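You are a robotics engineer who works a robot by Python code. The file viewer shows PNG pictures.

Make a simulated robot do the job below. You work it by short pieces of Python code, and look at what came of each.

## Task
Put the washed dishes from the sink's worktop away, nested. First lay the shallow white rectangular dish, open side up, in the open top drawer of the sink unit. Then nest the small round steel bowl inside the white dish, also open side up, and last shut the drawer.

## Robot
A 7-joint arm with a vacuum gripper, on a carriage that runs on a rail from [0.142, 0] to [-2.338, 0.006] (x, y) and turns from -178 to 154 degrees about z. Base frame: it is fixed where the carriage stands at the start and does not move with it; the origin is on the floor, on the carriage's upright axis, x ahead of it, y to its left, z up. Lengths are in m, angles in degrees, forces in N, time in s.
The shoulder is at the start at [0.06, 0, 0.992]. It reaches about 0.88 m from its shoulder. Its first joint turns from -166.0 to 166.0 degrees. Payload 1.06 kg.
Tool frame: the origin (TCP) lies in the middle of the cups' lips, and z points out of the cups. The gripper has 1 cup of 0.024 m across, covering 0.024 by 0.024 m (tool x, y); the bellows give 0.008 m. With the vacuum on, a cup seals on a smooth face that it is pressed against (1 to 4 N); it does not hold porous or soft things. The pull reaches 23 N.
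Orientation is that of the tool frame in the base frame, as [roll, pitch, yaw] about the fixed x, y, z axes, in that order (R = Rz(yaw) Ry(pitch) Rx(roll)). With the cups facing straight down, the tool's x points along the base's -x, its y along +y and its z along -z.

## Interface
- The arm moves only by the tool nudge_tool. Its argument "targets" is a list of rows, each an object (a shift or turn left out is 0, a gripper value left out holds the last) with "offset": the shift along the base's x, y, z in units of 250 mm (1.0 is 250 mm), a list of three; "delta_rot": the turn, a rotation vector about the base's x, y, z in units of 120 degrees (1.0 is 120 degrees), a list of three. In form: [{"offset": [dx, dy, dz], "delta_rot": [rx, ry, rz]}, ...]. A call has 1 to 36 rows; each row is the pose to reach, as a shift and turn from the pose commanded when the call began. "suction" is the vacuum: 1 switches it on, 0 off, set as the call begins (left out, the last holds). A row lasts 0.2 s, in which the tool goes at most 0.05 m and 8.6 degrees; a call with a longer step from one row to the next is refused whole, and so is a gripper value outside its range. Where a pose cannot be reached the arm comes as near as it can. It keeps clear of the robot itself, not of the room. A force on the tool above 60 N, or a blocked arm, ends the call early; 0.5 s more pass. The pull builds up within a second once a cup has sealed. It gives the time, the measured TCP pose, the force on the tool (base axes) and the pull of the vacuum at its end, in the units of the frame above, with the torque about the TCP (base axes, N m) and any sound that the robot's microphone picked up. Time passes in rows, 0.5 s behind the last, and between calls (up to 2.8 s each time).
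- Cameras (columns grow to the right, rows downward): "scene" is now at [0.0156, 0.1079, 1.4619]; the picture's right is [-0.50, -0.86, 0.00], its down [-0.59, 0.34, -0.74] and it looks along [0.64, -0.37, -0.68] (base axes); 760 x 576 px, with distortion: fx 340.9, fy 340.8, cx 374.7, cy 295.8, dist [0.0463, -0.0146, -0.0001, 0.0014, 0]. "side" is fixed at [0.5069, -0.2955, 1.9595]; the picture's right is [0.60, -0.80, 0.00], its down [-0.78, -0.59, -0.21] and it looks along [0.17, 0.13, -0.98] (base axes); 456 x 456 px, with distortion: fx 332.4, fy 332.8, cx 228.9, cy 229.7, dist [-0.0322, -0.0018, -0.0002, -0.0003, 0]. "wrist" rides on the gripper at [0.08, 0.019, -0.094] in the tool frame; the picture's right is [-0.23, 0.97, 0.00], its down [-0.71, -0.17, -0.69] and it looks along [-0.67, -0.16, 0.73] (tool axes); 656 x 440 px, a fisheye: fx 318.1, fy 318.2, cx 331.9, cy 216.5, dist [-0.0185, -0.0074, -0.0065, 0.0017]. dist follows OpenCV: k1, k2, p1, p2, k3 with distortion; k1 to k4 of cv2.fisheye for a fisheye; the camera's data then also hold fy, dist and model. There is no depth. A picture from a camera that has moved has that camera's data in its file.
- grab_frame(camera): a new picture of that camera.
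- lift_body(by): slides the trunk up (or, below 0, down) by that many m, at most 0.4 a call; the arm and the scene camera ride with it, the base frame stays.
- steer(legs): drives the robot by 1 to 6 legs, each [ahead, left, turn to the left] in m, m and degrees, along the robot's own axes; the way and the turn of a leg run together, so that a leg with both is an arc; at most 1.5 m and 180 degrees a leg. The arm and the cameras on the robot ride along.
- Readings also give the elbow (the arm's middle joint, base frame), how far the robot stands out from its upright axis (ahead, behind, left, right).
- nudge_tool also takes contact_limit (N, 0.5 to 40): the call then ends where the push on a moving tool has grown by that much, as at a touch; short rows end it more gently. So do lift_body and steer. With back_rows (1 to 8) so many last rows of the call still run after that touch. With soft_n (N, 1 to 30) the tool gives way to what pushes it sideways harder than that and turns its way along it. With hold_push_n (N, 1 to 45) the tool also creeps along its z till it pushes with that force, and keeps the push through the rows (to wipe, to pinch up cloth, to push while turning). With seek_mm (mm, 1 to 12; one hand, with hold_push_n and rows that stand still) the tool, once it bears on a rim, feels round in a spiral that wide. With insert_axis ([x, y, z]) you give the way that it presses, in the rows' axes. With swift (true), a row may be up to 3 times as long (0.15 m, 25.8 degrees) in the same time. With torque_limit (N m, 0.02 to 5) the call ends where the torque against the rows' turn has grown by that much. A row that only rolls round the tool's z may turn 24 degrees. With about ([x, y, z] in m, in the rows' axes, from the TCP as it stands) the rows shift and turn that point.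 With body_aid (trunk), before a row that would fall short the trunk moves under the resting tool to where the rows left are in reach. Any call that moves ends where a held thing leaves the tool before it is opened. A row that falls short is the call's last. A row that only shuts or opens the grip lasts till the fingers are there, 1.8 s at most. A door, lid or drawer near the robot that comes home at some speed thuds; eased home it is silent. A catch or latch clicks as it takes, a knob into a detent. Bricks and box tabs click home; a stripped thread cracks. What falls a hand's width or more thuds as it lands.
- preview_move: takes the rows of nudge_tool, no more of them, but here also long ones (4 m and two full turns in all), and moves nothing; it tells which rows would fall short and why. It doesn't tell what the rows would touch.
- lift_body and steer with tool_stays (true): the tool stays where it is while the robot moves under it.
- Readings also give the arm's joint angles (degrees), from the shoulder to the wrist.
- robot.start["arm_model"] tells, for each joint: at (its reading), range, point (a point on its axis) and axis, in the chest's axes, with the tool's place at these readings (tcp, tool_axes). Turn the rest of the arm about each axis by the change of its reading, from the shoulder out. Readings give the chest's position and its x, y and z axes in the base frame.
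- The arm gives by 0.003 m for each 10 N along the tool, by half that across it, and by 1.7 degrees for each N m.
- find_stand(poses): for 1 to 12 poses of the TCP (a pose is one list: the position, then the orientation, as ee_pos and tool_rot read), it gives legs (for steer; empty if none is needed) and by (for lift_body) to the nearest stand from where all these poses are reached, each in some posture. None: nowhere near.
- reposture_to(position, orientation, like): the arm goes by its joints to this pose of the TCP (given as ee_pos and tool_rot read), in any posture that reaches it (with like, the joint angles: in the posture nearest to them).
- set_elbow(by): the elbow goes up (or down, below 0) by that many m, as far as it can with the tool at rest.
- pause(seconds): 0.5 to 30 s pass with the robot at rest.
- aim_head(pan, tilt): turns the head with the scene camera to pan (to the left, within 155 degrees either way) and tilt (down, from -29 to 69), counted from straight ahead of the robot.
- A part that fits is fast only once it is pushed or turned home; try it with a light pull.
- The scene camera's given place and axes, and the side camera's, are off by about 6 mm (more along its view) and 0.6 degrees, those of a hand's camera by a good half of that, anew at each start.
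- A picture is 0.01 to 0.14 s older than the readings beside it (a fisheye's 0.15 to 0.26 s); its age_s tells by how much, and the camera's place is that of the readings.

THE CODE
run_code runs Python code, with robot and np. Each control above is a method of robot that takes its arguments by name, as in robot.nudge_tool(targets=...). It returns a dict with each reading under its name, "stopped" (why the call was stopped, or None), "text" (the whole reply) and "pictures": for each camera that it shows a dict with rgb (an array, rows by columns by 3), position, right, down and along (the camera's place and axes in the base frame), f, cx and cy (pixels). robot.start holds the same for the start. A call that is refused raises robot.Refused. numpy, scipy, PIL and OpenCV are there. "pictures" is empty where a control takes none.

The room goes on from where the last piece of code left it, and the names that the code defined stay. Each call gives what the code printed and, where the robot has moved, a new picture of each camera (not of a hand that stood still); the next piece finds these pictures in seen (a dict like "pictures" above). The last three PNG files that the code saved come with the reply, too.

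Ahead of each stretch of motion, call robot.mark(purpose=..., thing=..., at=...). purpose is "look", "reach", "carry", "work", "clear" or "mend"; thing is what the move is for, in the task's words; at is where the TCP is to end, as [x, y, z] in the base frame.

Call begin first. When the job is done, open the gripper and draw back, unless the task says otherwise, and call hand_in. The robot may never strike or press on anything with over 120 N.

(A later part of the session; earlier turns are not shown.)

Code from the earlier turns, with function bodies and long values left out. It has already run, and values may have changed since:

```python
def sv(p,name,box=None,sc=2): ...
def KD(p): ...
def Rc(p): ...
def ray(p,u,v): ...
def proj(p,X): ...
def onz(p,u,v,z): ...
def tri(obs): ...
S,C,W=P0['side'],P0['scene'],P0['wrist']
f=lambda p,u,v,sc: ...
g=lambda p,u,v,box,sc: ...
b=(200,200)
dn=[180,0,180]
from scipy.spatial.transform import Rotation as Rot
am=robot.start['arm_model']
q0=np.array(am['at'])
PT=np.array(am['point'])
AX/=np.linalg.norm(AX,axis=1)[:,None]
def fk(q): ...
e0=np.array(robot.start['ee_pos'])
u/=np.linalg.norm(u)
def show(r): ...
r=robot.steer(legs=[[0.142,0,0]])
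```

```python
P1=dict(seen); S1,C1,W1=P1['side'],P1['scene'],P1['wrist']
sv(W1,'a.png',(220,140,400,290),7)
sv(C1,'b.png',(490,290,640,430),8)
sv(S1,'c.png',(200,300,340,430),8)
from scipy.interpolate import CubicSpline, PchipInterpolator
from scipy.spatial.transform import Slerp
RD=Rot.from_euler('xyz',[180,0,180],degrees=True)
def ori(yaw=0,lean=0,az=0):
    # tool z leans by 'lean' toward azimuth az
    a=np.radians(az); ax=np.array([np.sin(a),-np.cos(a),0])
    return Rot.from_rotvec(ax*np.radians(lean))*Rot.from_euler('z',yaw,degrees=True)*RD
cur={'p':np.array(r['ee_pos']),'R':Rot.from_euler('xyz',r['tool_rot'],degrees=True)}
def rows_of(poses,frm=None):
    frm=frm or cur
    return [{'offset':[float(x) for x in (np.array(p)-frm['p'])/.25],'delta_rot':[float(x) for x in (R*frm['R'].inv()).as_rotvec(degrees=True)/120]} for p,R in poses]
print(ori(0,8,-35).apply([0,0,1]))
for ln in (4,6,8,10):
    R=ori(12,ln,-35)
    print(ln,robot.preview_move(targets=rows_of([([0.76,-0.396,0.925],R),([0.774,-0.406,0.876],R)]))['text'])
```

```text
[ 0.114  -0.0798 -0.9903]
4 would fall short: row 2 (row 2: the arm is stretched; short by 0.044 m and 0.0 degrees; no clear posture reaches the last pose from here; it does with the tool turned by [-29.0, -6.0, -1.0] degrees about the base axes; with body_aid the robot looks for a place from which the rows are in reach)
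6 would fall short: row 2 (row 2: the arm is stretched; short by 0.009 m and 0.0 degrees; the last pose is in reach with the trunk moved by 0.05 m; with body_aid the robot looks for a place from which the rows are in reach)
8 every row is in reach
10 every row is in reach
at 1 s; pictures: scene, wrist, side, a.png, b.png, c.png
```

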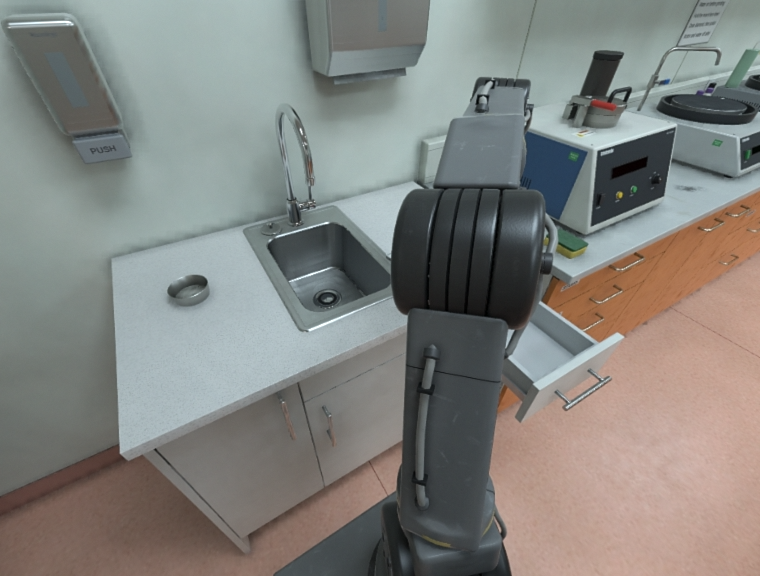

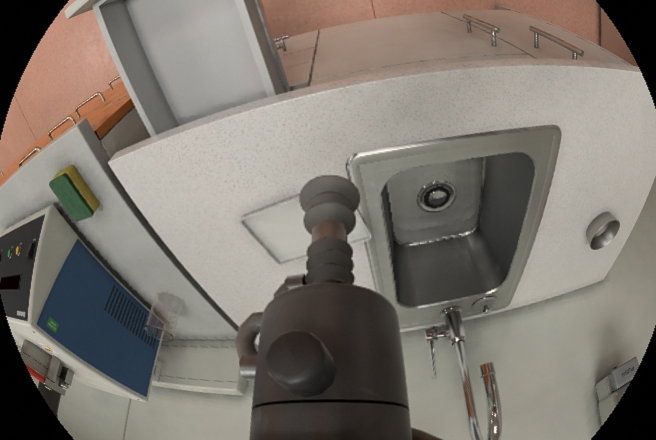

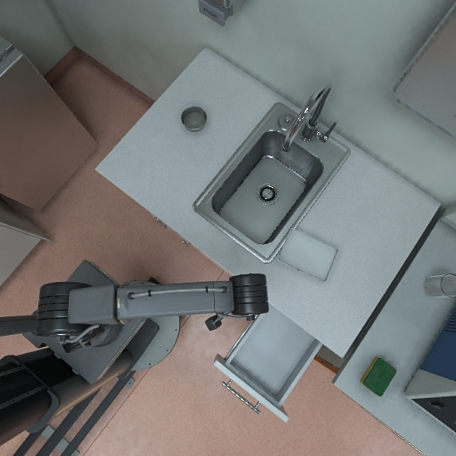

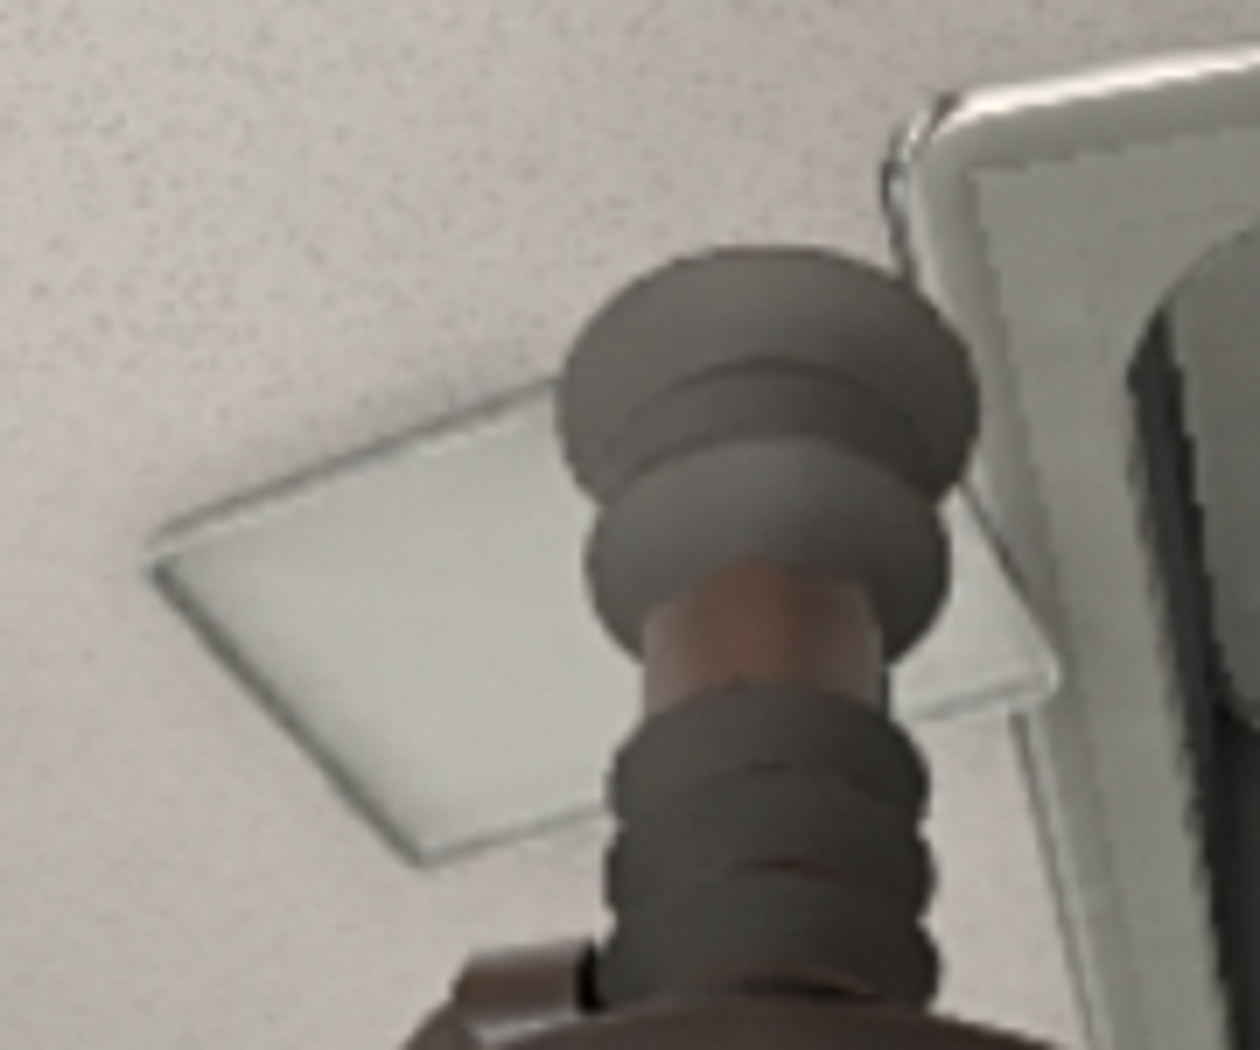

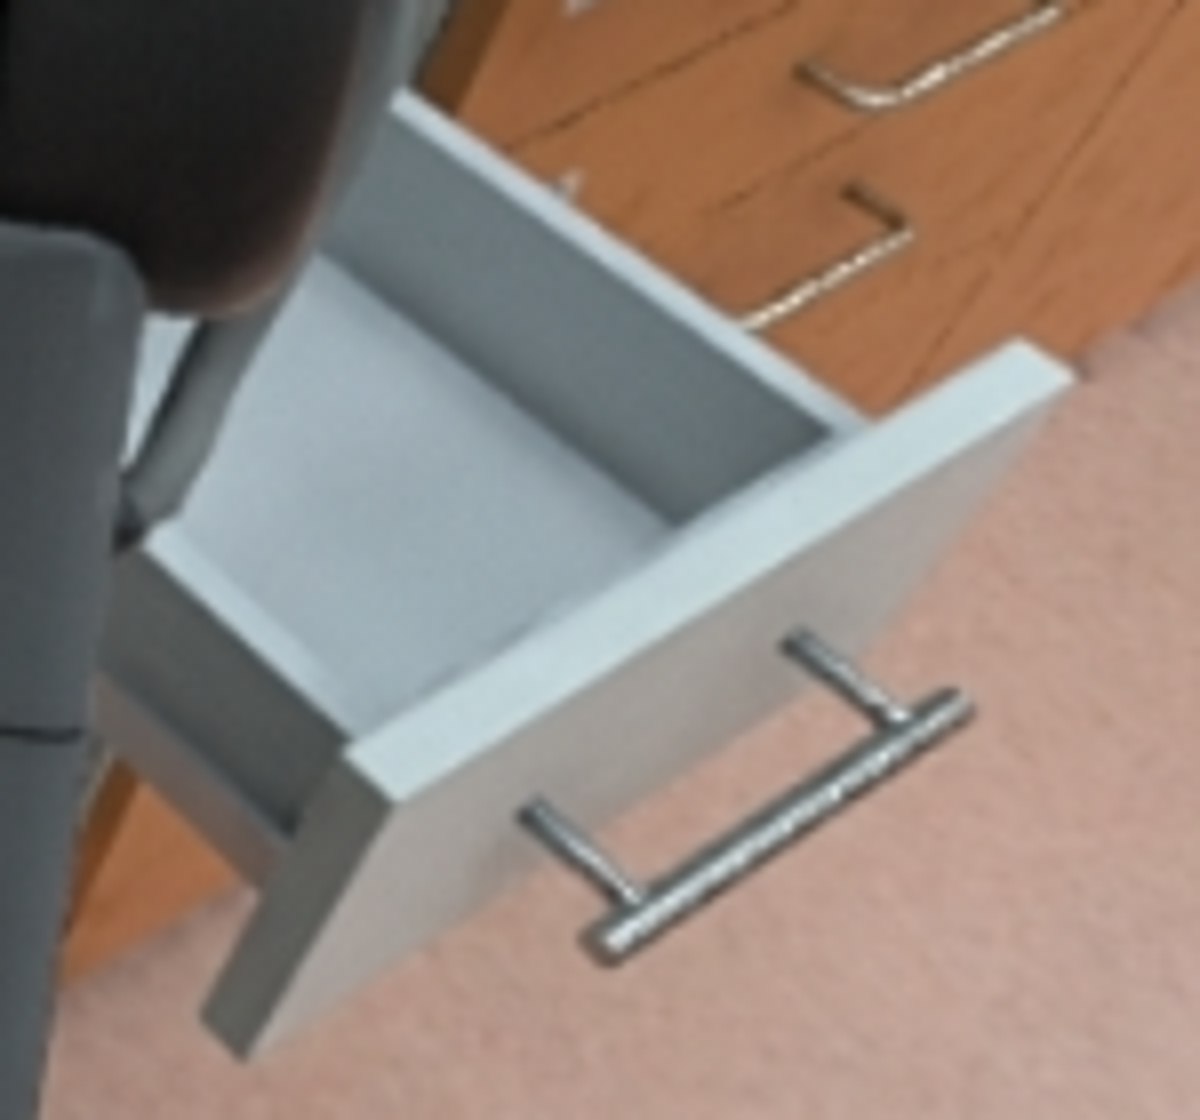

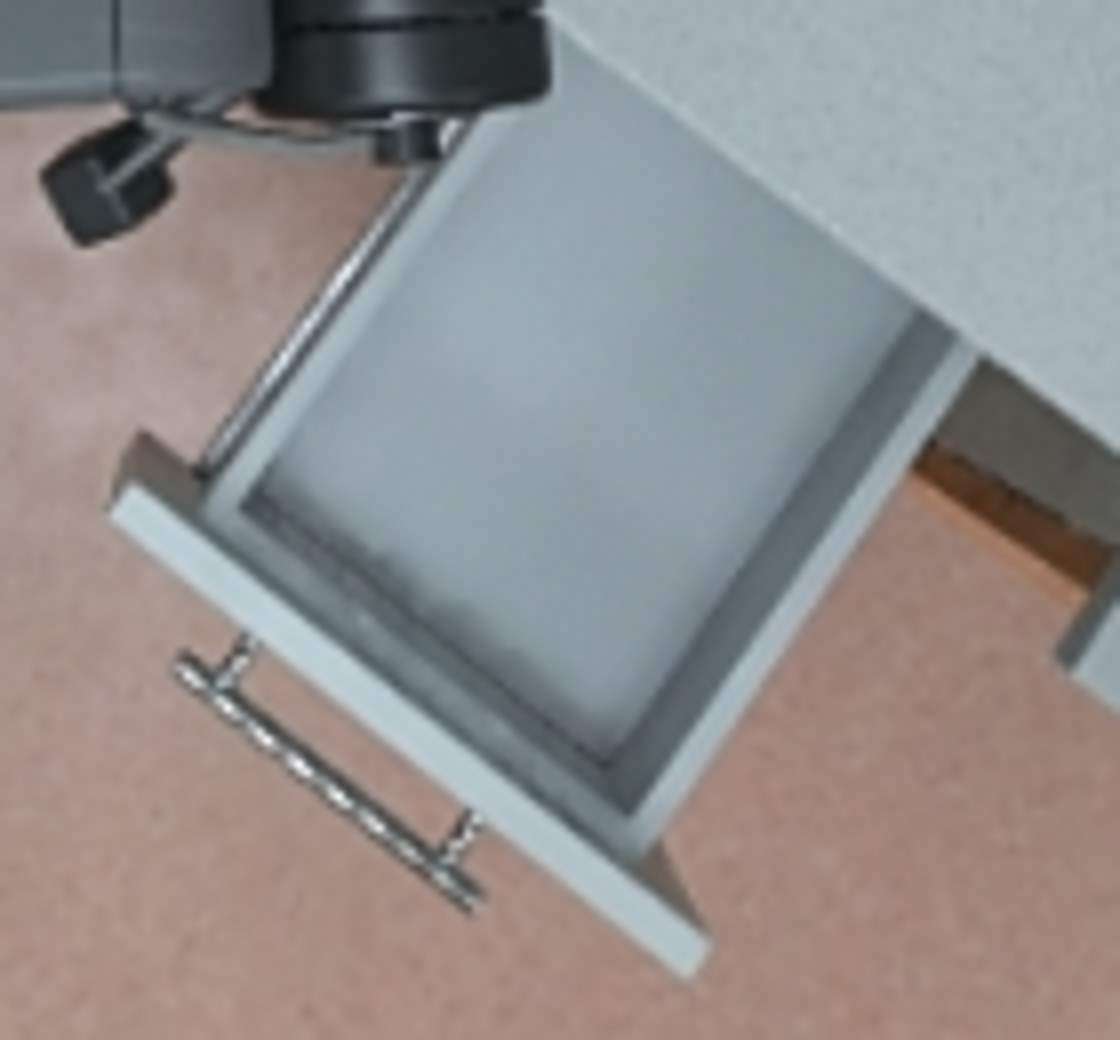

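```python
bs=(200,300);bc=(490,290);bw=(220,140)
print('front TL',tri([g(S1,106,516,bs,8),g(C1,395,803,bc,8),g(W,738,2,(80,0),4)]))
print('front TR',tri([g(S1,690,981,bs,8),g(C1,1077,377,bc,8),g(W,52,337,(80,0),4)]))
print('inner FL',tri([g(S1,237,507,bs,8),g(W,658,120,(80,0),4)]))
print('inner FR',tri([g(S1,632,818,bs,8),g(C1,836,433,bc,8),g(W,198,322,(80,0),4)]))
print('dish FR',tri([g(S,625,409,b,5),f(W,546,542,2),g(W1,142,560,bw,7)]))
print('dish BR',tri([g(S,692,246,b,5),g(W1,420,870,bw,7)]))
print('dish BL',tri([g(S,459,139,b,5),g(W1,1068,684,bw,7),f(C,724,465,2)]))
def path(wps,v=0.18,w=30,frm=None,nmin=3,ramp=0.5):
    """smooth path through waypoints [(p,R)], eased; v m/s, w deg/s"""
    frm=frm or cur
    ps=np.array([frm['p']]+[np.array(p,float) for p,_ in wps]);Rs=[frm['R']]+[R for _,R in wps]
    rv=np.array([(R*frm['R'].inv()).as_rotvec(degrees=True) for R in Rs])
    seg=np.maximum(np.linalg.norm(np.diff(ps,axis=0),axis=1)/v,np.linalg.norm(np.diff(rv,axis=0),axis=1)/w)
    s=np.r_[0,np.cumsum(seg)]
    sp=PchipInterpolator(s,np.c_[ps,rv]);ss=np.linspace(0,s[-1],600);X=sp(ss)
    dt=np.maximum(np.linalg.norm(np.diff(X[:,:3],axis=0),axis=1)/v,np.linalg.norm(np.diff(X[:,3:],axis=0),axis=1)/w)
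    T=np.r_[0,np.cumsum(dt)];n=max(nmin,int(np.ceil((T[-1]+ramp)/0.2)))
    tm=(np.arange(n)+.5)*.2;vel=np.minimum(1,np.minimum(tm,n*.2-tm)/ramp);u=np.cumsum(vel)/vel.sum()*T[-1]
    Y=sp(np.interp(u,T,ss))
    return [(y[:3],Rot.from_rotvec(y[3:],degrees=True)*frm['R']) for y in Y]
def go(poses,**kw):
    global r
    r=robot.nudge_tool(targets=rows_of(poses),**kw);show(r)
    pm=np.array(r['ee_pos']);Rm=Rot.from_euler('xyz',r['tool_rot'],degrees=True)
    if r['stopped'] or np.linalg.norm(pm-poses[-1][0])>0.005: cur['p'],cur['R']=pm,Rm
    else: cur['p'],cur['R']=np.array(poses[-1][0]),poses[-1][1]
    return r
Rd=ori(12,9,-35)
pp=path([([0.70,-0.378,1.0],ori(10,7,-35)),([0.765,-0.402,0.91],Rd)],v=0.2)
print(len(pp),robot.preview_move(targets=rows_of(pp))['text'])
go(pp)
P2=r['pictures'];sv(P2['wrist'],'a.png',None,2)
```

```text
front TL (array([ 0.3217, -0.3746,  0.8469]), [0.0026, 0.001, 0.0034])
front TR (array([ 0.3213, -0.6552,  0.8475]), [0.0006, 0.0007, 0.0005])
inner FL (array([ 0.3519, -0.4139,  0.8327]), [0.0014, 0.0014])
inner FR (array([ 0.3508, -0.6119,  0.8168]), [0.0002, 0.0011, 0.0013])
dish FR (array([ 0.7421, -0.5099,  0.8766]), [0.005, 0.0042, 0.0041])
dish BR (array([ 0.8553, -0.4839,  0.8833]), [0.0039, 0.0039])
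dish BL (array([ 0.8236, -0.319 ,  0.8864]), [0.0025, 0.0051, 0.0037])
11 every row is in reach
t: 4.1
ee_pos: [0.7632, -0.4025, 0.9111]
tool_rot: [-173.7, 6.1, -167.8]
force: [-0.2, 0.2, -0.3]
ft_torque: [-0.03, -0.02, 0.02]
pull: 0.1
joint angles: [30.3, 64.6, -18.5, 32.2, 17.8, 75.9, -52.0]
elbow: [0.4635, -0.17, 1.1022]
joints allow a turn about the tool's z of: [230.0, -120.0]
trunk travel left (down, up): [-0.399, 0.191]
robot x, y, heading: [0.1387, -0.0028, -0.1]
stands out: [0.664, 2.688, 0.219, 0.446]
chest position: [0.1396, -0.0006, 0.9932]
chest axes: [[1.0, 0.0, 0.0001], [0.0, 1.0, -0.0001], [-0.0001, 0.0001, 1.0]]
head pan, tilt: [-30.2, 42.7]
Traceback (most recent call last):
  File "code8", line 34, in <module>
    P2=r['pictures'];sv(P2['wrist'],'a.png',None,2)
                        ~~^^^^^^^^^
KeyError: 'wrist'
at 4 s; pictures: scene, wrist, side
```

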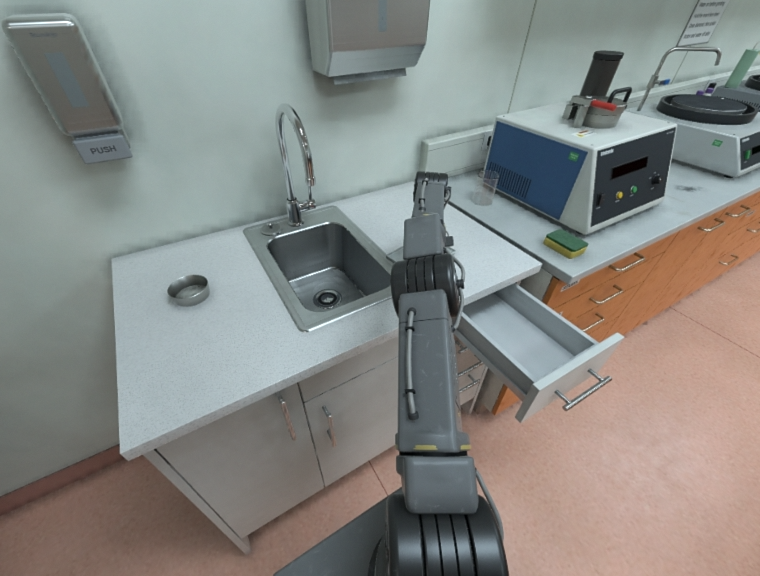

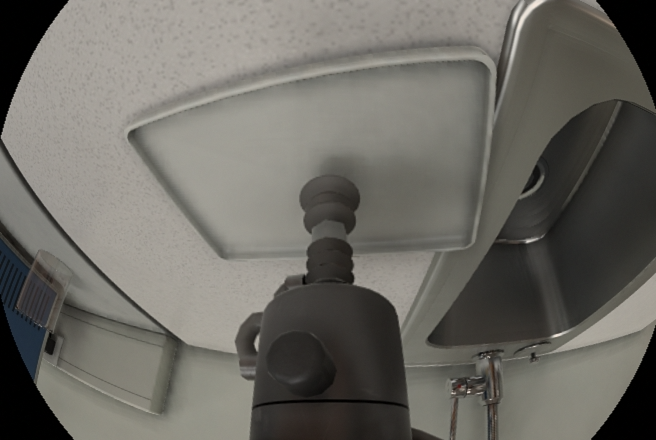

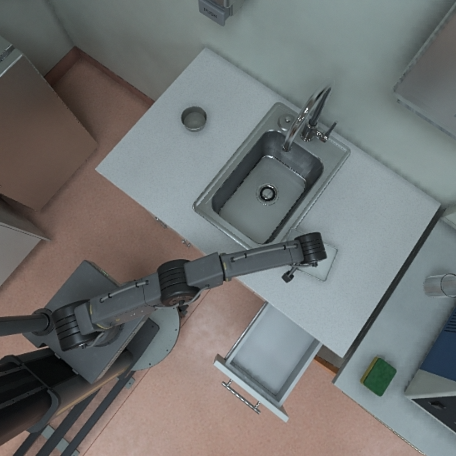

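```python
P2=dict(seen);W2=P2['wrist'];sv(W2,'a.png',(100,20,530,290),3.5)
print(proj(W2,r['ee_pos']))
for z in (0.88,0.885,0.89):
    cs=np.array([onz(W2,u,v,z) for u,v in [(474,250),(223,259),(123,130),(498,54)]])
    print(z,cs,cs.mean(0),[round(np.linalg.norm(cs[i]-cs[i-1]),4) for i in range(4)])
print(tri([(W2,123,130),g(W1,142,560,bw,7)]),tri([(W2,223,259),g(W1,420,870,bw,7)]),tri([(W2,474,250),g(W1,1068,684,bw,7)]))
```

```text
[[331.5973 198.4307]]
0.88 [[ 0.8416 -0.3128  0.88  ]
 [ 0.8682 -0.4918  0.88  ]
 [ 0.7461 -0.5163  0.88  ]
 [ 0.7108 -0.3395  0.88  ]] [ 0.7917 -0.4151  0.88  ] [np.float64(0.1335), np.float64(0.181), np.float64(0.1246), np.float64(0.1803)]
0.885 [[ 0.8342 -0.3163  0.885 ]
 [ 0.8597 -0.4875  0.885 ]
 [ 0.7429 -0.5109  0.885 ]
 [ 0.7092 -0.3418  0.885 ]] [ 0.7865 -0.4141  0.885 ] [np.float64(0.1276), np.float64(0.173), np.float64(0.1191), np.float64(0.1724)]
0.89 [[ 0.8268 -0.3198  0.89  ]
 [ 0.8511 -0.4831  0.89  ]
 [ 0.7397 -0.5054  0.89  ]
 [ 0.7075 -0.3442  0.89  ]] [ 0.7813 -0.4131  0.89  ] [np.float64(0.1218), np.float64(0.1651), np.float64(0.1136), np.float64(0.1644)]
(array([ 0.7425, -0.5115,  0.8828]), [0.0016, 0.0016]) (array([ 0.8402, -0.4793,  0.8957]), [0.0016, 0.0016]) (array([ 0.8146, -0.324 ,  0.8953]), [0.0026, 0.0026])
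at 4 s; pictures: a.png
```

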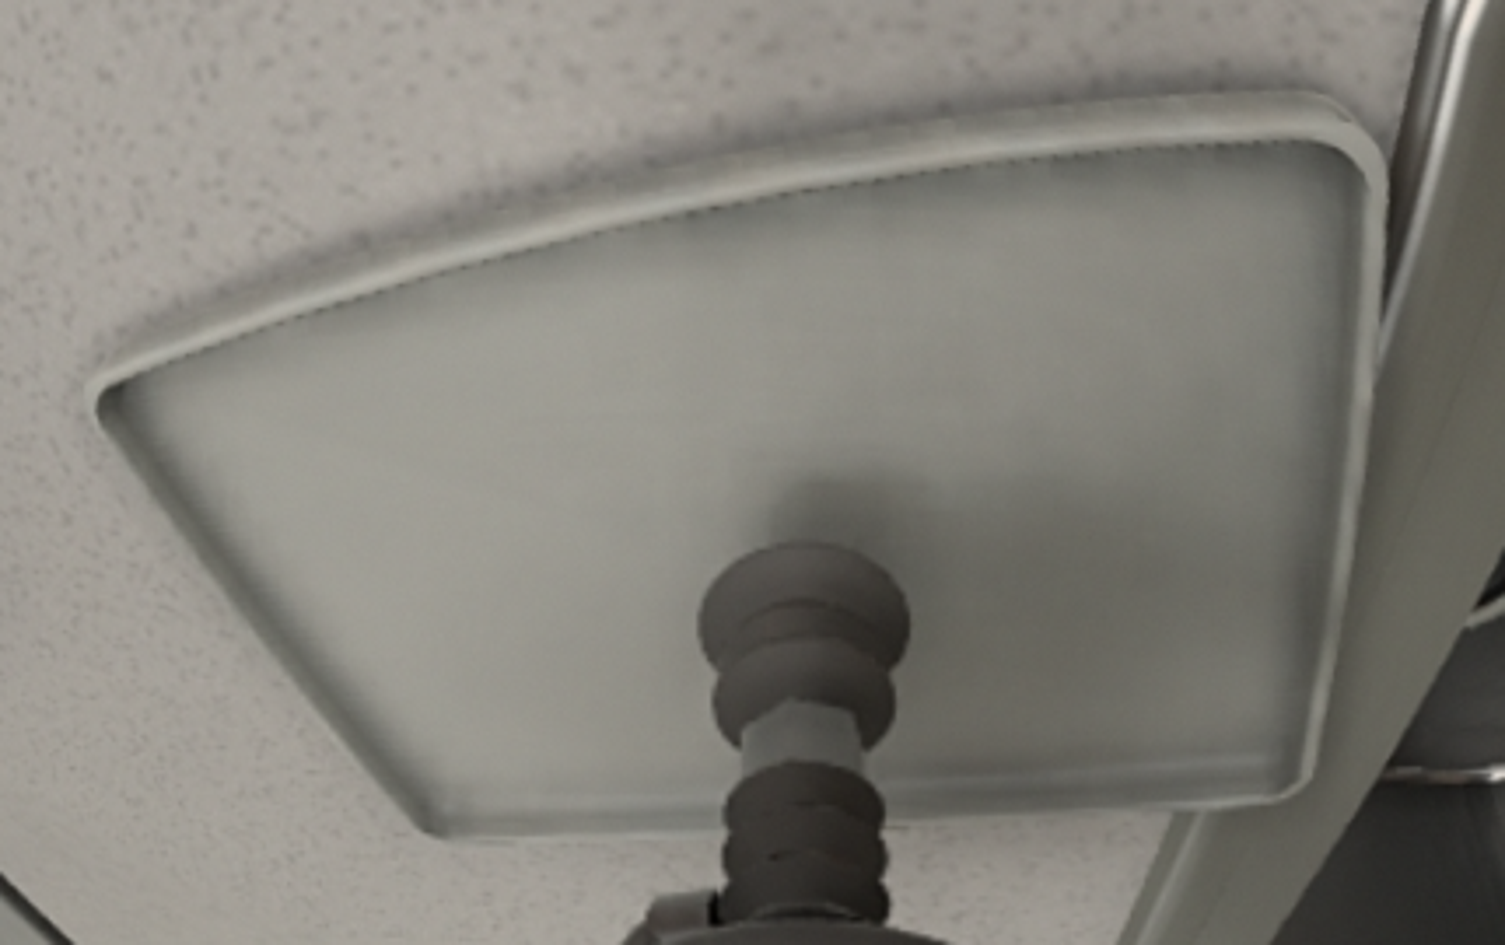

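```python
def line(p,R=None,step=0.005,frm=None):
    frm=frm or cur; p=np.array(p,float);R=R if R is not None else frm['R']
    n=int(np.ceil(np.linalg.norm(p-frm['p'])/step));sl=Slerp([0,1],Rot.concatenate([frm['R'],R]))
    return [(frm['p']+(p-frm['p'])*k/n,sl(k/n)) for k in range(1,n+1)]
pp=line([0.777,-0.409,0.865])
print(robot.preview_move(targets=rows_of(pp))['text'])
go(pp,suction=1,contact_limit=3.5)
```

```text
every row is in reach
t: 6.1
ee_pos: [0.7701, -0.4051, 0.8867]
tool_rot: [-173.7, 5.8, -167.7]
force: [-0.8, 0.4, 1.0]
ft_torque: [0.17, 0.08, 0.01]
pull: 22.6
joint angles: [30.8, 68.6, -18.3, 28.2, 17.6, 75.9, -51.3]
elbow: [0.4709, -0.1754, 1.0807]
joints allow a turn about the tool's z of: [230.0, -120.0]
trunk travel left (down, up): [-0.399, 0.191]
robot x, y, heading: [0.1387, -0.0028, -0.1]
stands out: [0.67, 2.688, 0.219, 0.449]
chest position: [0.1396, -0.0006, 0.9931]
chest axes: [[1.0, 0.0, 0.0001], [0.0, 1.0, -0.0001], [-0.0001, 0.0001, 1.0]]
head pan, tilt: [-30.2, 42.7]
stopped in row 7: the force on the tool changed by as much as was asked; the commanded pose now lies on the row's line, as far along as the tool got
at 6 s; pictures: scene, wrist, side
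```

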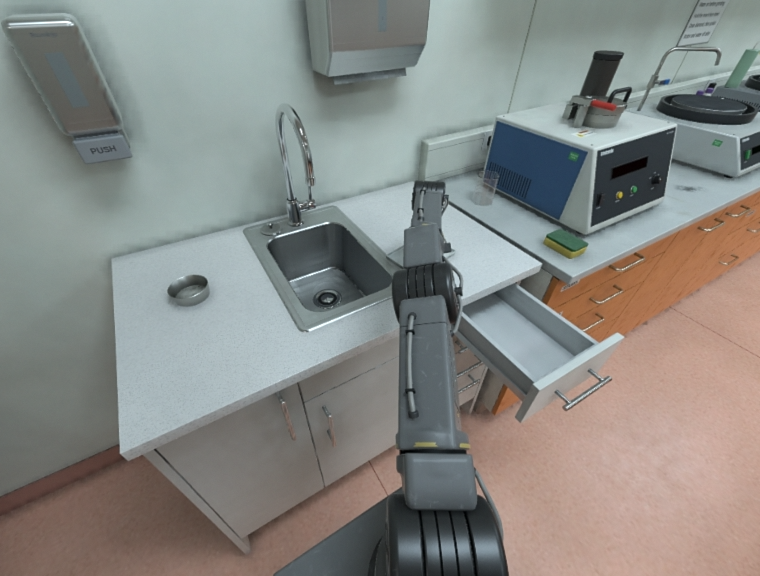

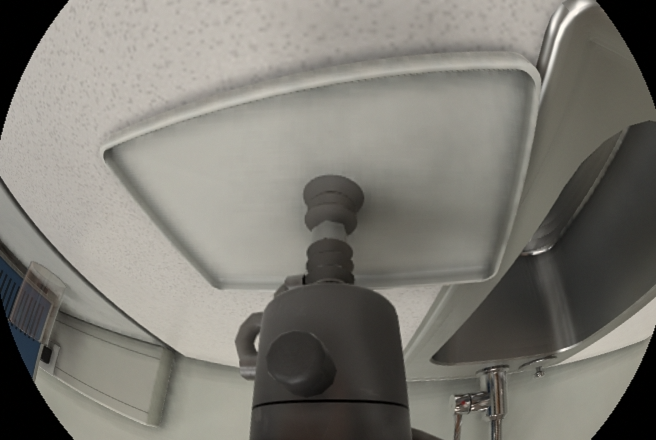

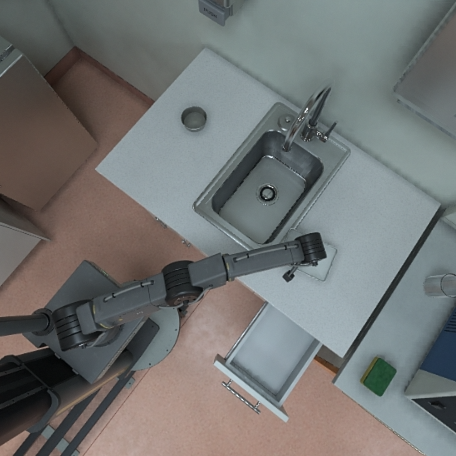

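```python
P3=dict(seen)
robot.mark(purpose='carry',thing='shallow white rectangular dish',at=[0.467,-0.505,0.76])
pp=path([([0.752,-0.400,0.925],ori(12,8,-35)),([0.68,-0.42,0.955],ori(9,3,-35)),([0.53,-0.488,0.945],ori(2,0,-35)),([0.475,-0.504,0.91],ori(0)),([0.467,-0.505,0.865],ori(0))],v=0.16)
print(len(pp),robot.preview_move(targets=rows_of(pp))['text'])
go(pp)
```

```text
16 every row is in reach
t: 9.8
ee_pos: [0.467, -0.5053, 0.863]
tool_rot: [-179.8, 0.2, -179.8]
force: [0.7, 0.4, -1.2]
ft_torque: [0.06, 0.03, 0.02]
pull: 22.8
joint angles: [47.9, 45.2, -22.3, 77.7, 18.0, 60.3, -73.3]
elbow: [0.3627, -0.2041, 1.1983]
joints allow a turn about the tool's z of: [270.0, -140.0]
trunk travel left (down, up): [-0.399, 0.191]
robot x, y, heading: [0.1387, -0.0028, -0.1]
stands out: [0.375, 2.688, 0.219, 0.555]
chest position: [0.1397, -0.0006, 0.993]
chest axes: [[1.0, 0.0, 0.0], [0.0, 1.0, 0.0], [0.0, 0.0, 1.0]]
head pan, tilt: [-30.2, 42.7]
at 10 s; pictures: scene, wrist, side
```

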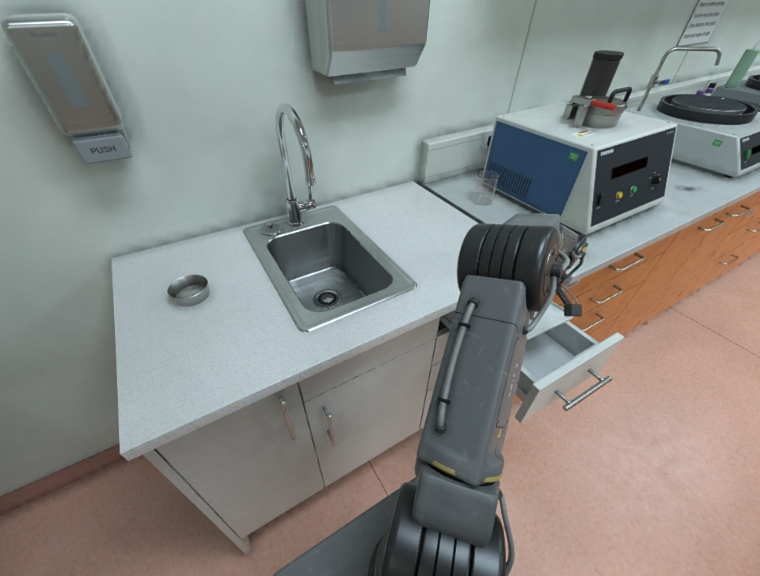

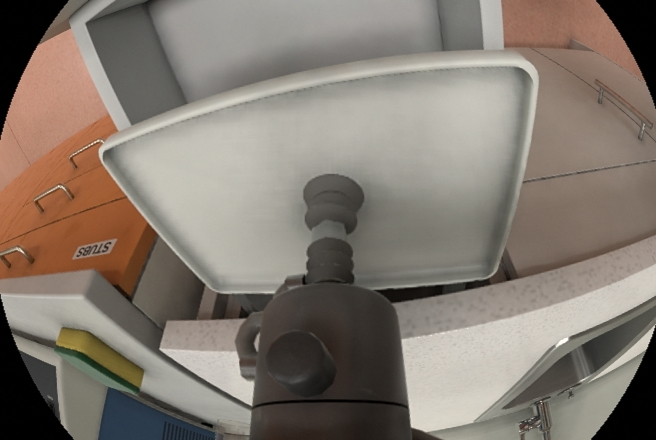

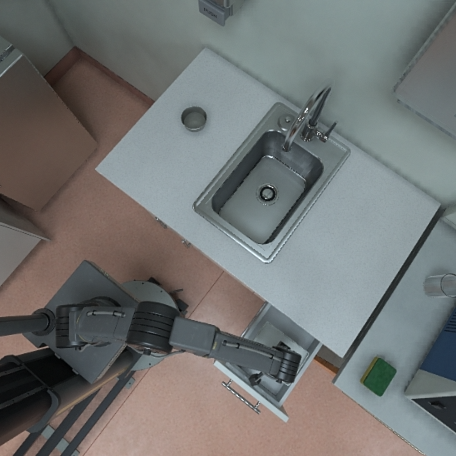

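```python
P4=dict(seen);W4=P4['wrist'];W3=P3['wrist']
sv(W4,'a.png',(50,0,570,340),3)
sv(W3,'b.png',(50,0,570,340),3)
sv(P4['side'],'c.png',(200,300,340,430),8)
```

```text
at 10 s; pictures: a.png, b.png, c.png
```

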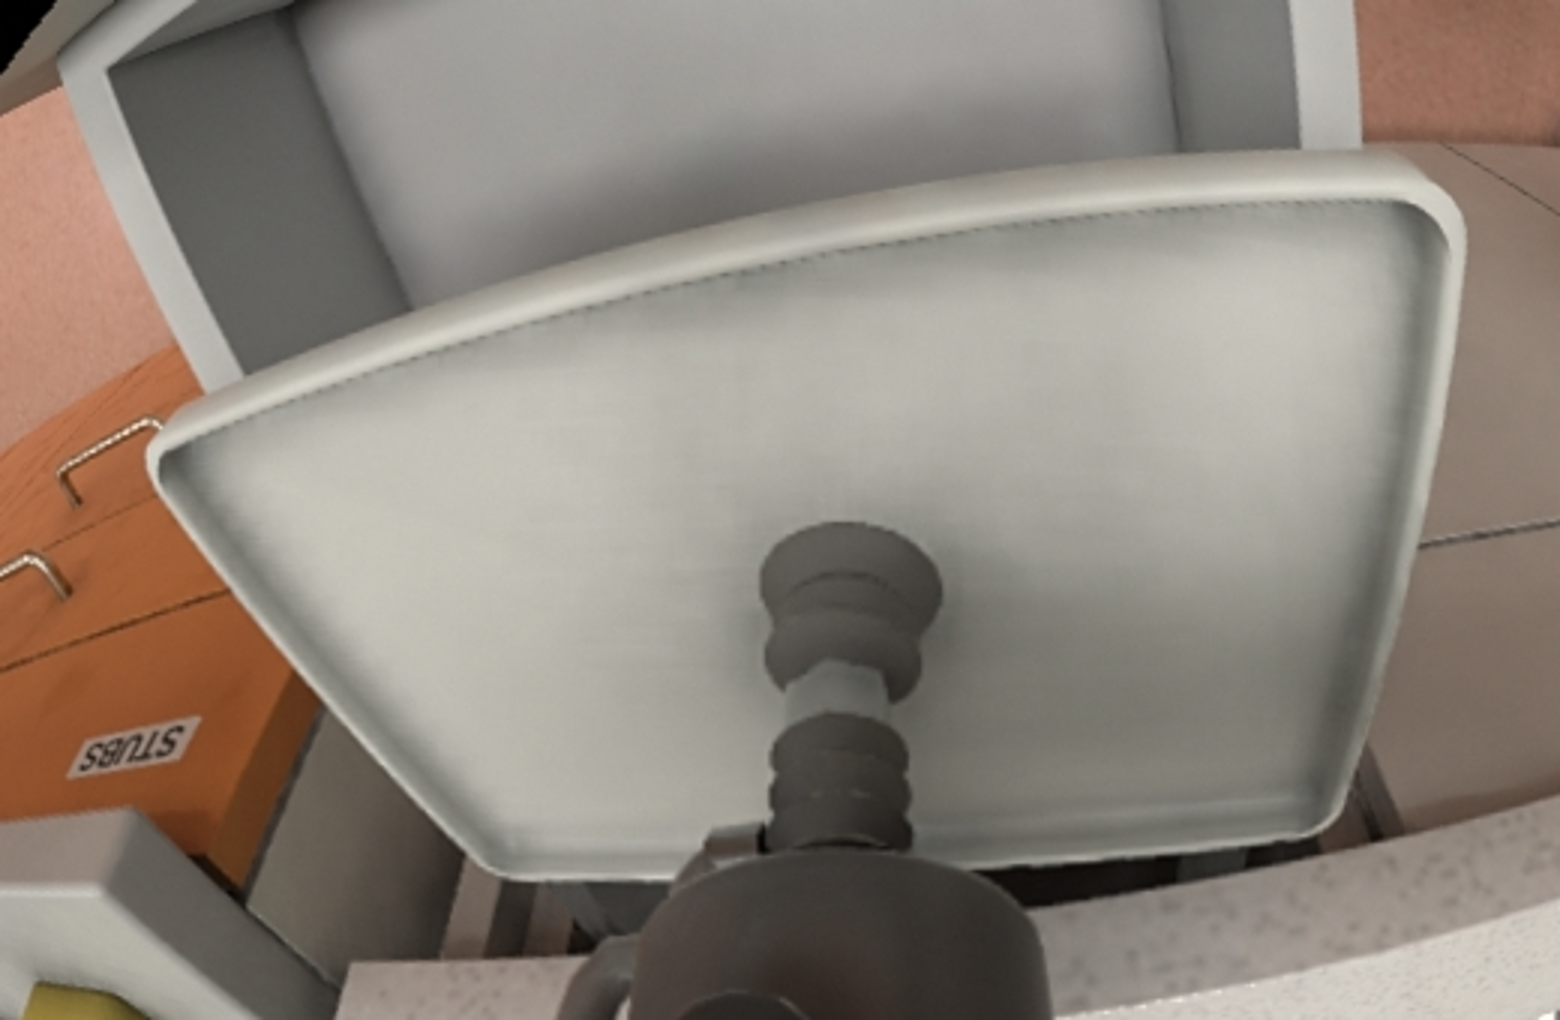

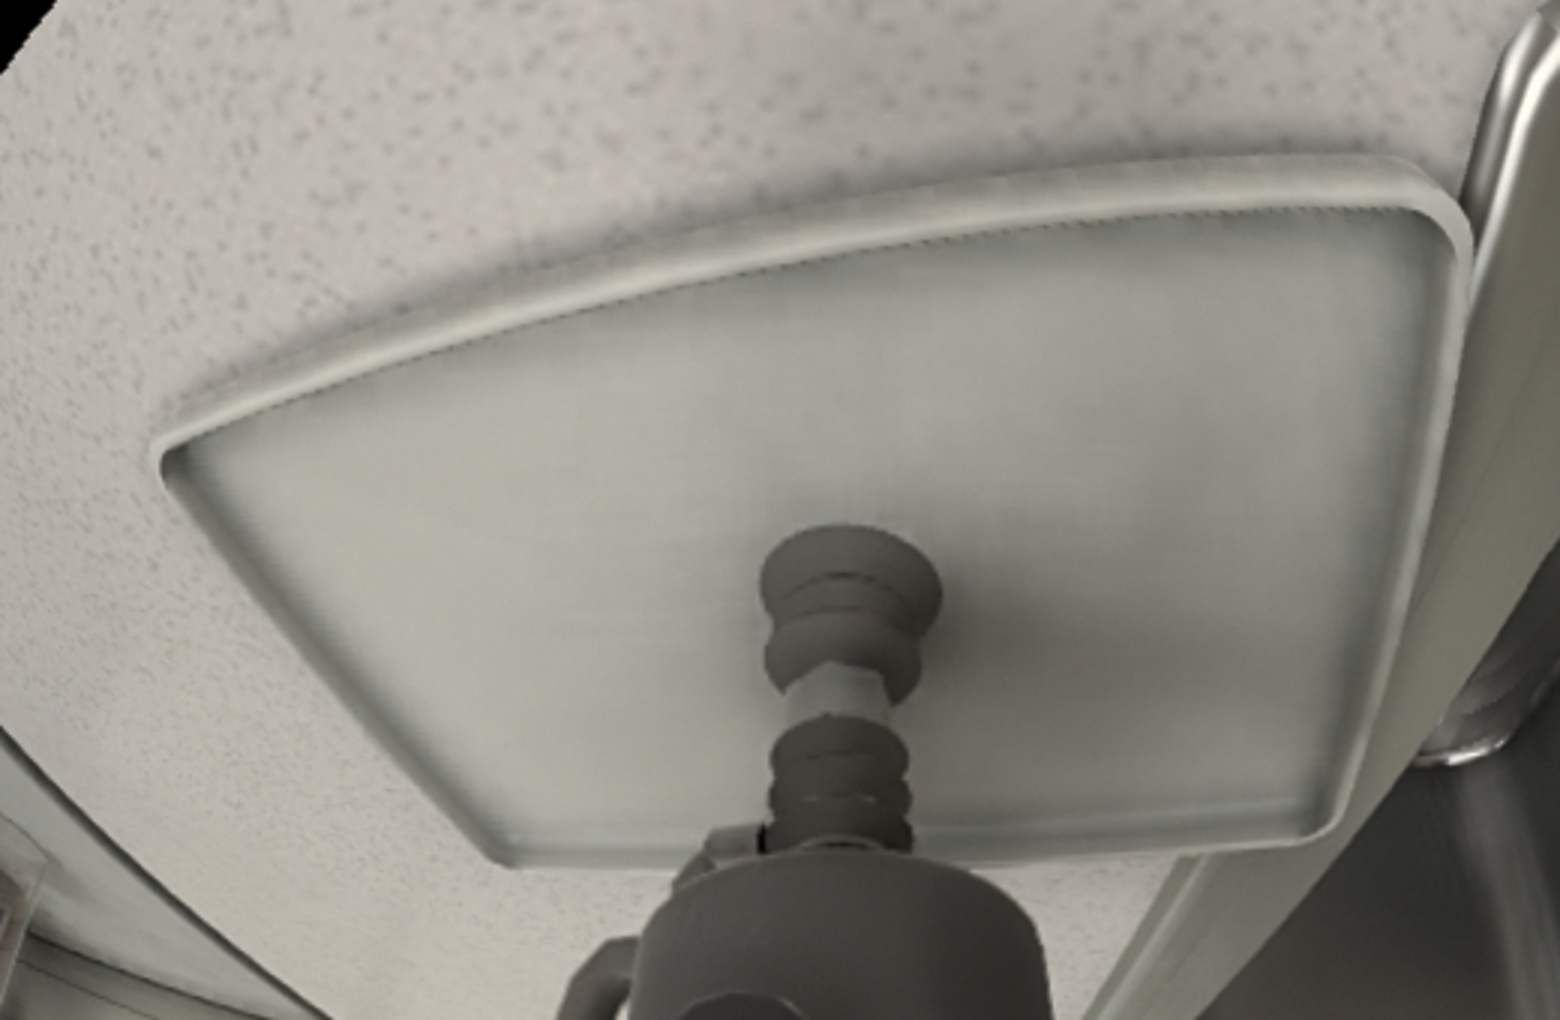

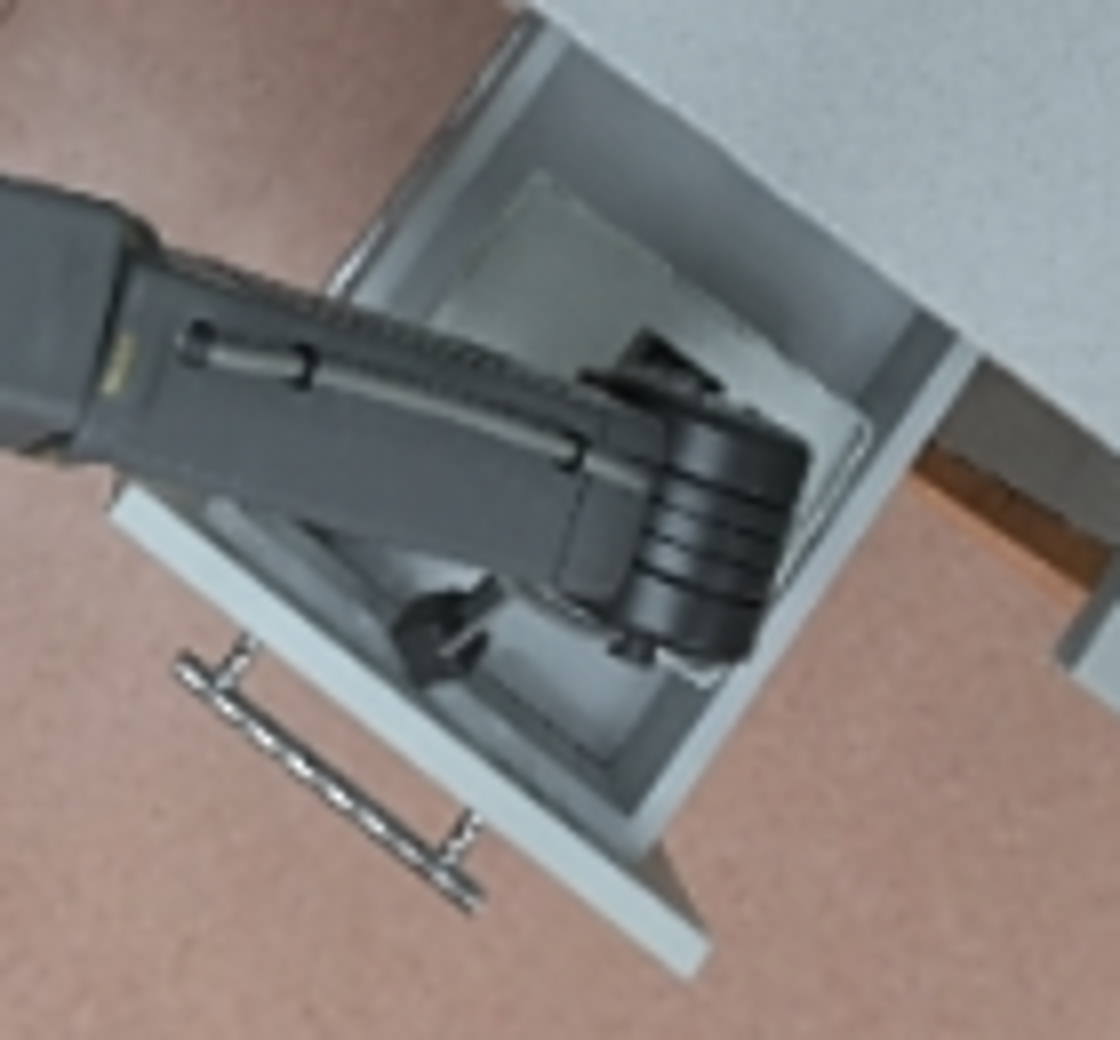

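```python
from scipy.optimize import least_squares
b4=(50,0)
def fitrect(p,edges,x0,L=0.161,fixz=None):
    rays={k:[ray(*g(p,u,v,b4,3)) for u,v in e] for k,e in edges.items()}
    def res(x):
        R=Rot.from_euler('xyz',x[3:6],degrees=True).as_matrix();c=x[:3];Wd=x[6];out=[]
        for k,rs in rays.items():
            a,dv={'F':([-Wd/2,0,0],[0,1,0]),'B':([Wd/2,0,0],[0,1,0]),'L':([0,L/2,0],[1,0,0]),'R':([0,-L/2,0],[1,0,0])}[k]
            for o,d in rs:
                n=np.cross(c+R@np.array(a)-o,R@np.array(dv));n/=np.linalg.norm(n);out.append(n@d*318)
        return out
    s=least_squares(res,x0,x_scale=[.01,.01,.01,1,1,1,.01]);return s.x,np.abs(s.fun).max()
e4={'F':[(250,408),(500,322),(800,247),(1100,203),(1340,192)],'L':[(1455,300),(1420,520),(1362,750)],'B':[(540,880),(660,880),(1050,862),(1270,838)],'R':[(185,520),(300,672),(450,835)]}
e3={'F':[(250,413),(500,325),(800,251),(1100,209),(1340,199)],'L':[(1465,310),(1427,520),(1364,750)],'B':[(550,868),(670,870),(1050,862),(1270,843)],'R':[(190,520),(310,672),(460,828)]}
x4,e=fitrect(W4,e4,[.475,-.515,.87,0,0,0,.112]);print(x4,e)
x3,e=fitrect(W3,e3,[.78,-.41,.89,0,0,12,.112]);print(x3,e)
print('innerFR',tri([g(W4,107,68,b4,3),g(W,198,322,(80,0),4)]),tri([g(W4,107,68,b4,3),g(S1,632,818,bs,8),g(C1,836,433,bc,8)]))
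print('floorFR',tri([g(W4,292,8,b4,3),g(W,290,277,(80,0),4)]),tri([g(W4,292,8,b4,3),g(S1,607,769,bs,8)]))
for z in (0.816,0.82,0.824):
    print(z,[onz(*g(W4,u,v,b4,3),z)[:2] for u,v in [(107,68),(243,372),(1290,5),(1301,145)]])
for z in (0.745,0.75,0.755):
    print(z,[onz(*g(W4,u,v,b4,3),z)[:2] for u,v in [(292,8),(412,305),(1160,5),(1182,148)]])
```

```text
[ 0.4728 -0.5148  0.8684  5.068   3.2862 -0.0867  0.1108] 0.6704397195933388
[ 0.7752 -0.4141  0.8925  0.8911 -0.8561 11.9736  0.1118] 0.8937646281176705
innerFR (array([ 0.3514, -0.629 ,  0.7961]), [0.0002, 0.0002]) (array([ 0.3528, -0.6133,  0.8139]), [0.0028, 0.0023, 0.0008])
floorFR (array([ 0.3573, -0.6117,  0.7477]), [0.0008, 0.0008]) (array([ 0.3541, -0.6117,  0.746 ]), [0.0032, 0.0032])
0.816 [array([ 0.3562, -0.6113]), array([ 0.4248, -0.6121]), array([ 0.4077, -0.4249]), array([ 0.4312, -0.4252])]
0.82 [array([ 0.3571, -0.6078]), array([ 0.4239, -0.6086]), array([ 0.4072, -0.4267]), array([ 0.43  , -0.4269])]
0.824 [array([ 0.3581, -0.6043]), array([ 0.4229, -0.605 ]), array([ 0.4067, -0.4284]), array([ 0.4289, -0.4287])]
0.745 [array([ 0.3572, -0.6123]), array([ 0.444 , -0.6136]), array([ 0.4154, -0.4252]), array([ 0.4503, -0.4245])]
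0.75 [array([ 0.358 , -0.6094]), array([ 0.4427, -0.6107]), array([ 0.4148, -0.4266]), array([ 0.4489, -0.4259])]
0.755 [array([ 0.3588, -0.6064]), array([ 0.4415, -0.6077]), array([ 0.4142, -0.4281]), array([ 0.4475, -0.4274])]
at 10 s; pictures: none, as the robot has not moved
```

```python
Rp=Rot.from_euler('xyz',[-4.7,-3.7,0],degrees=True)*cur['R']
pp=path([([0.468,-0.507,0.82],Rp),([0.468,-0.507,0.775],Rp)],v=0.1,ramp=0.4)
print(len(pp),robot.preview_move(targets=rows_of(pp))['text'])
go(pp)
if not r['stopped'] and r['pull']>15 and r['force'][2]<1.5:
    go(line([0.468,-0.507,0.743],step=0.004),contact_limit=3)
```

```text
7 every row is in reach
t: 11.4
ee_pos: [0.4692, -0.5083, 0.7742]
tool_rot: [-175.1, 4.1, -180.0]
force: [0.5, 0.3, -0.3]
ft_torque: [0.04, 0.04, 0.03]
pull: 22.8
joint angles: [50.4, 50.4, -18.0, 84.2, 22.5, 42.6, -77.2]
elbow: [0.3675, -0.2228, 1.1774]
joints allow a turn about the tool's z of: [270.0, -140.0]
trunk travel left (down, up): [-0.399, 0.191]
robot x, y, heading: [0.1387, -0.0028, -0.1]
stands out: [0.366, 2.688, 0.219, 0.544]
chest position: [0.1397, -0.0007, 0.993]
chest axes: [[1.0, 0.0, -0.0001], [0.0, 1.0, 0.0001], [0.0001, -0.0001, 1.0]]
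head pan, tilt: [-30.2, 42.7]
t: 13.7
ee_pos: [0.4689, -0.5089, 0.7476]
tool_rot: [-174.9, 4.0, -179.9]
force: [0.6, 0.4, 1.0]
ft_torque: [-0.02, 0.03, 0.03]
pull: 22.8
joint angles: [51.1, 53.3, -16.8, 83.8, 23.0, 39.8, -77.6]
elbow: [0.3731, -0.2288, 1.1636]
joints allow a turn about the tool's z of: [270.0, -140.0]
trunk travel left (down, up): [-0.399, 0.191]
robot x, y, heading: [0.1387, -0.0028, -0.1]
stands out: [0.366, 2.688, 0.219, 0.543]
chest position: [0.1397, -0.0006, 0.993]
chest axes: [[1.0, 0.0, 0.0], [0.0, 1.0, 0.0], [0.0, 0.0, 1.0]]
head pan, tilt: [-30.2, 42.7]
stopped in row 8: the force on the tool changed by as much as was asked; the commanded pose now lies on the row's line, as far along as the tool got
at 14 s; pictures: scene, wrist, side
```

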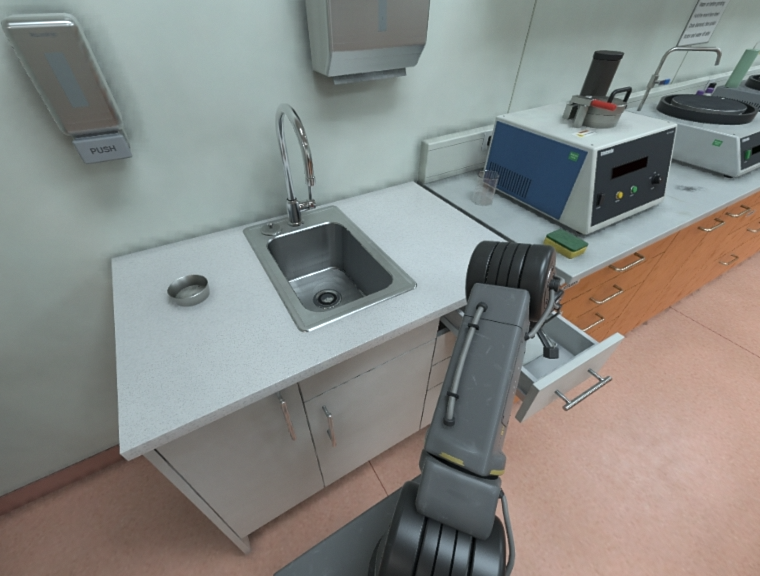

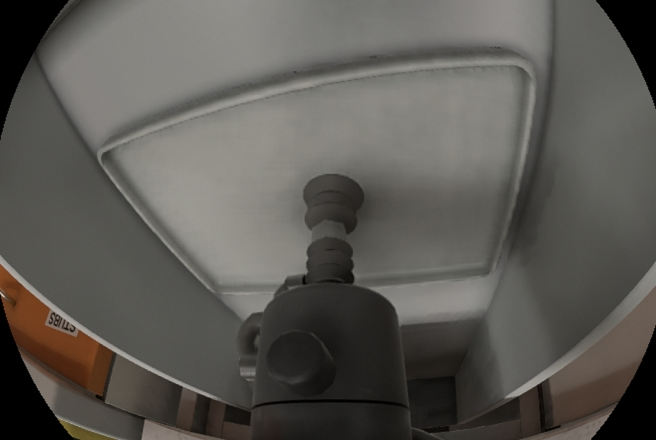

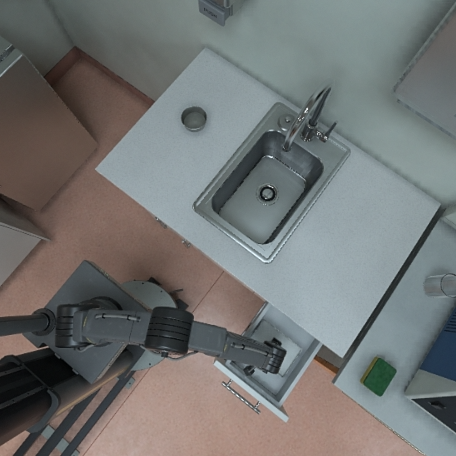

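```python
P5=dict(seen)
def fitcircle(obs,x0):
    def res(x):
        out=[]
        t=np.linspace(0,2*np.pi,1500);X=np.c_[x[0]+x[3]*np.cos(t),x[1]+x[3]*np.sin(t),np.full_like(t,x[2])]
        for p,u,v in obs:
            q=onz(p,u,v,x[2]);out.append((np.hypot(q[0]-x[0],q[1]-x[1])-x[3])/np.linalg.norm(q-p['position'])*330)
        return out
    s=least_squares(res,x0,x_scale=.01);return s.x,np.abs(s.fun).max()
oS=[g(S,u,v,(160,85),12) for u,v in [(250,395),(300,295),(410,255),(510,290),(563,390),(520,485),(410,533),(300,490)]]
oC=[g(C,u,v,(140,225),12) for u,v in [(242,430),(290,355),(400,293),(540,265),(650,285),(684,340),(630,425),(540,475),(420,498),(300,490)]]
print(fitcircle(oS+oC,[.945,.184,.9,.045]))
for ln in (18,19,20,21,22,24):
    Rb=ori(76,ln,14)
    print(ln,robot.preview_move(targets=rows_of([([0.47,-0.5,0.93],ori(3,5,-45)),([0.75,-0.05,1.0],ori(55,12,-5)),([0.908,0.175,0.935],Rb),([0.923,0.179,0.88],Rb)]))['text'][:200])
```

```text
(array([0.9345, 0.1837, 0.9102, 0.0449]), np.float64(0.5693143942646081))
18 would fall short: row 4 (row 4: the arm is stretched; short by 0.029 m and 0.0 degrees; the last pose is in reach with the trunk moved by 0.05 m; with body_aid the robot looks for a place from which t
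19 every row is in reach
20 every row is in reach
21 every row is in reach
22 every row is in reach
24 every row is in reach
at 14 s; pictures: scene, wrist, side
```

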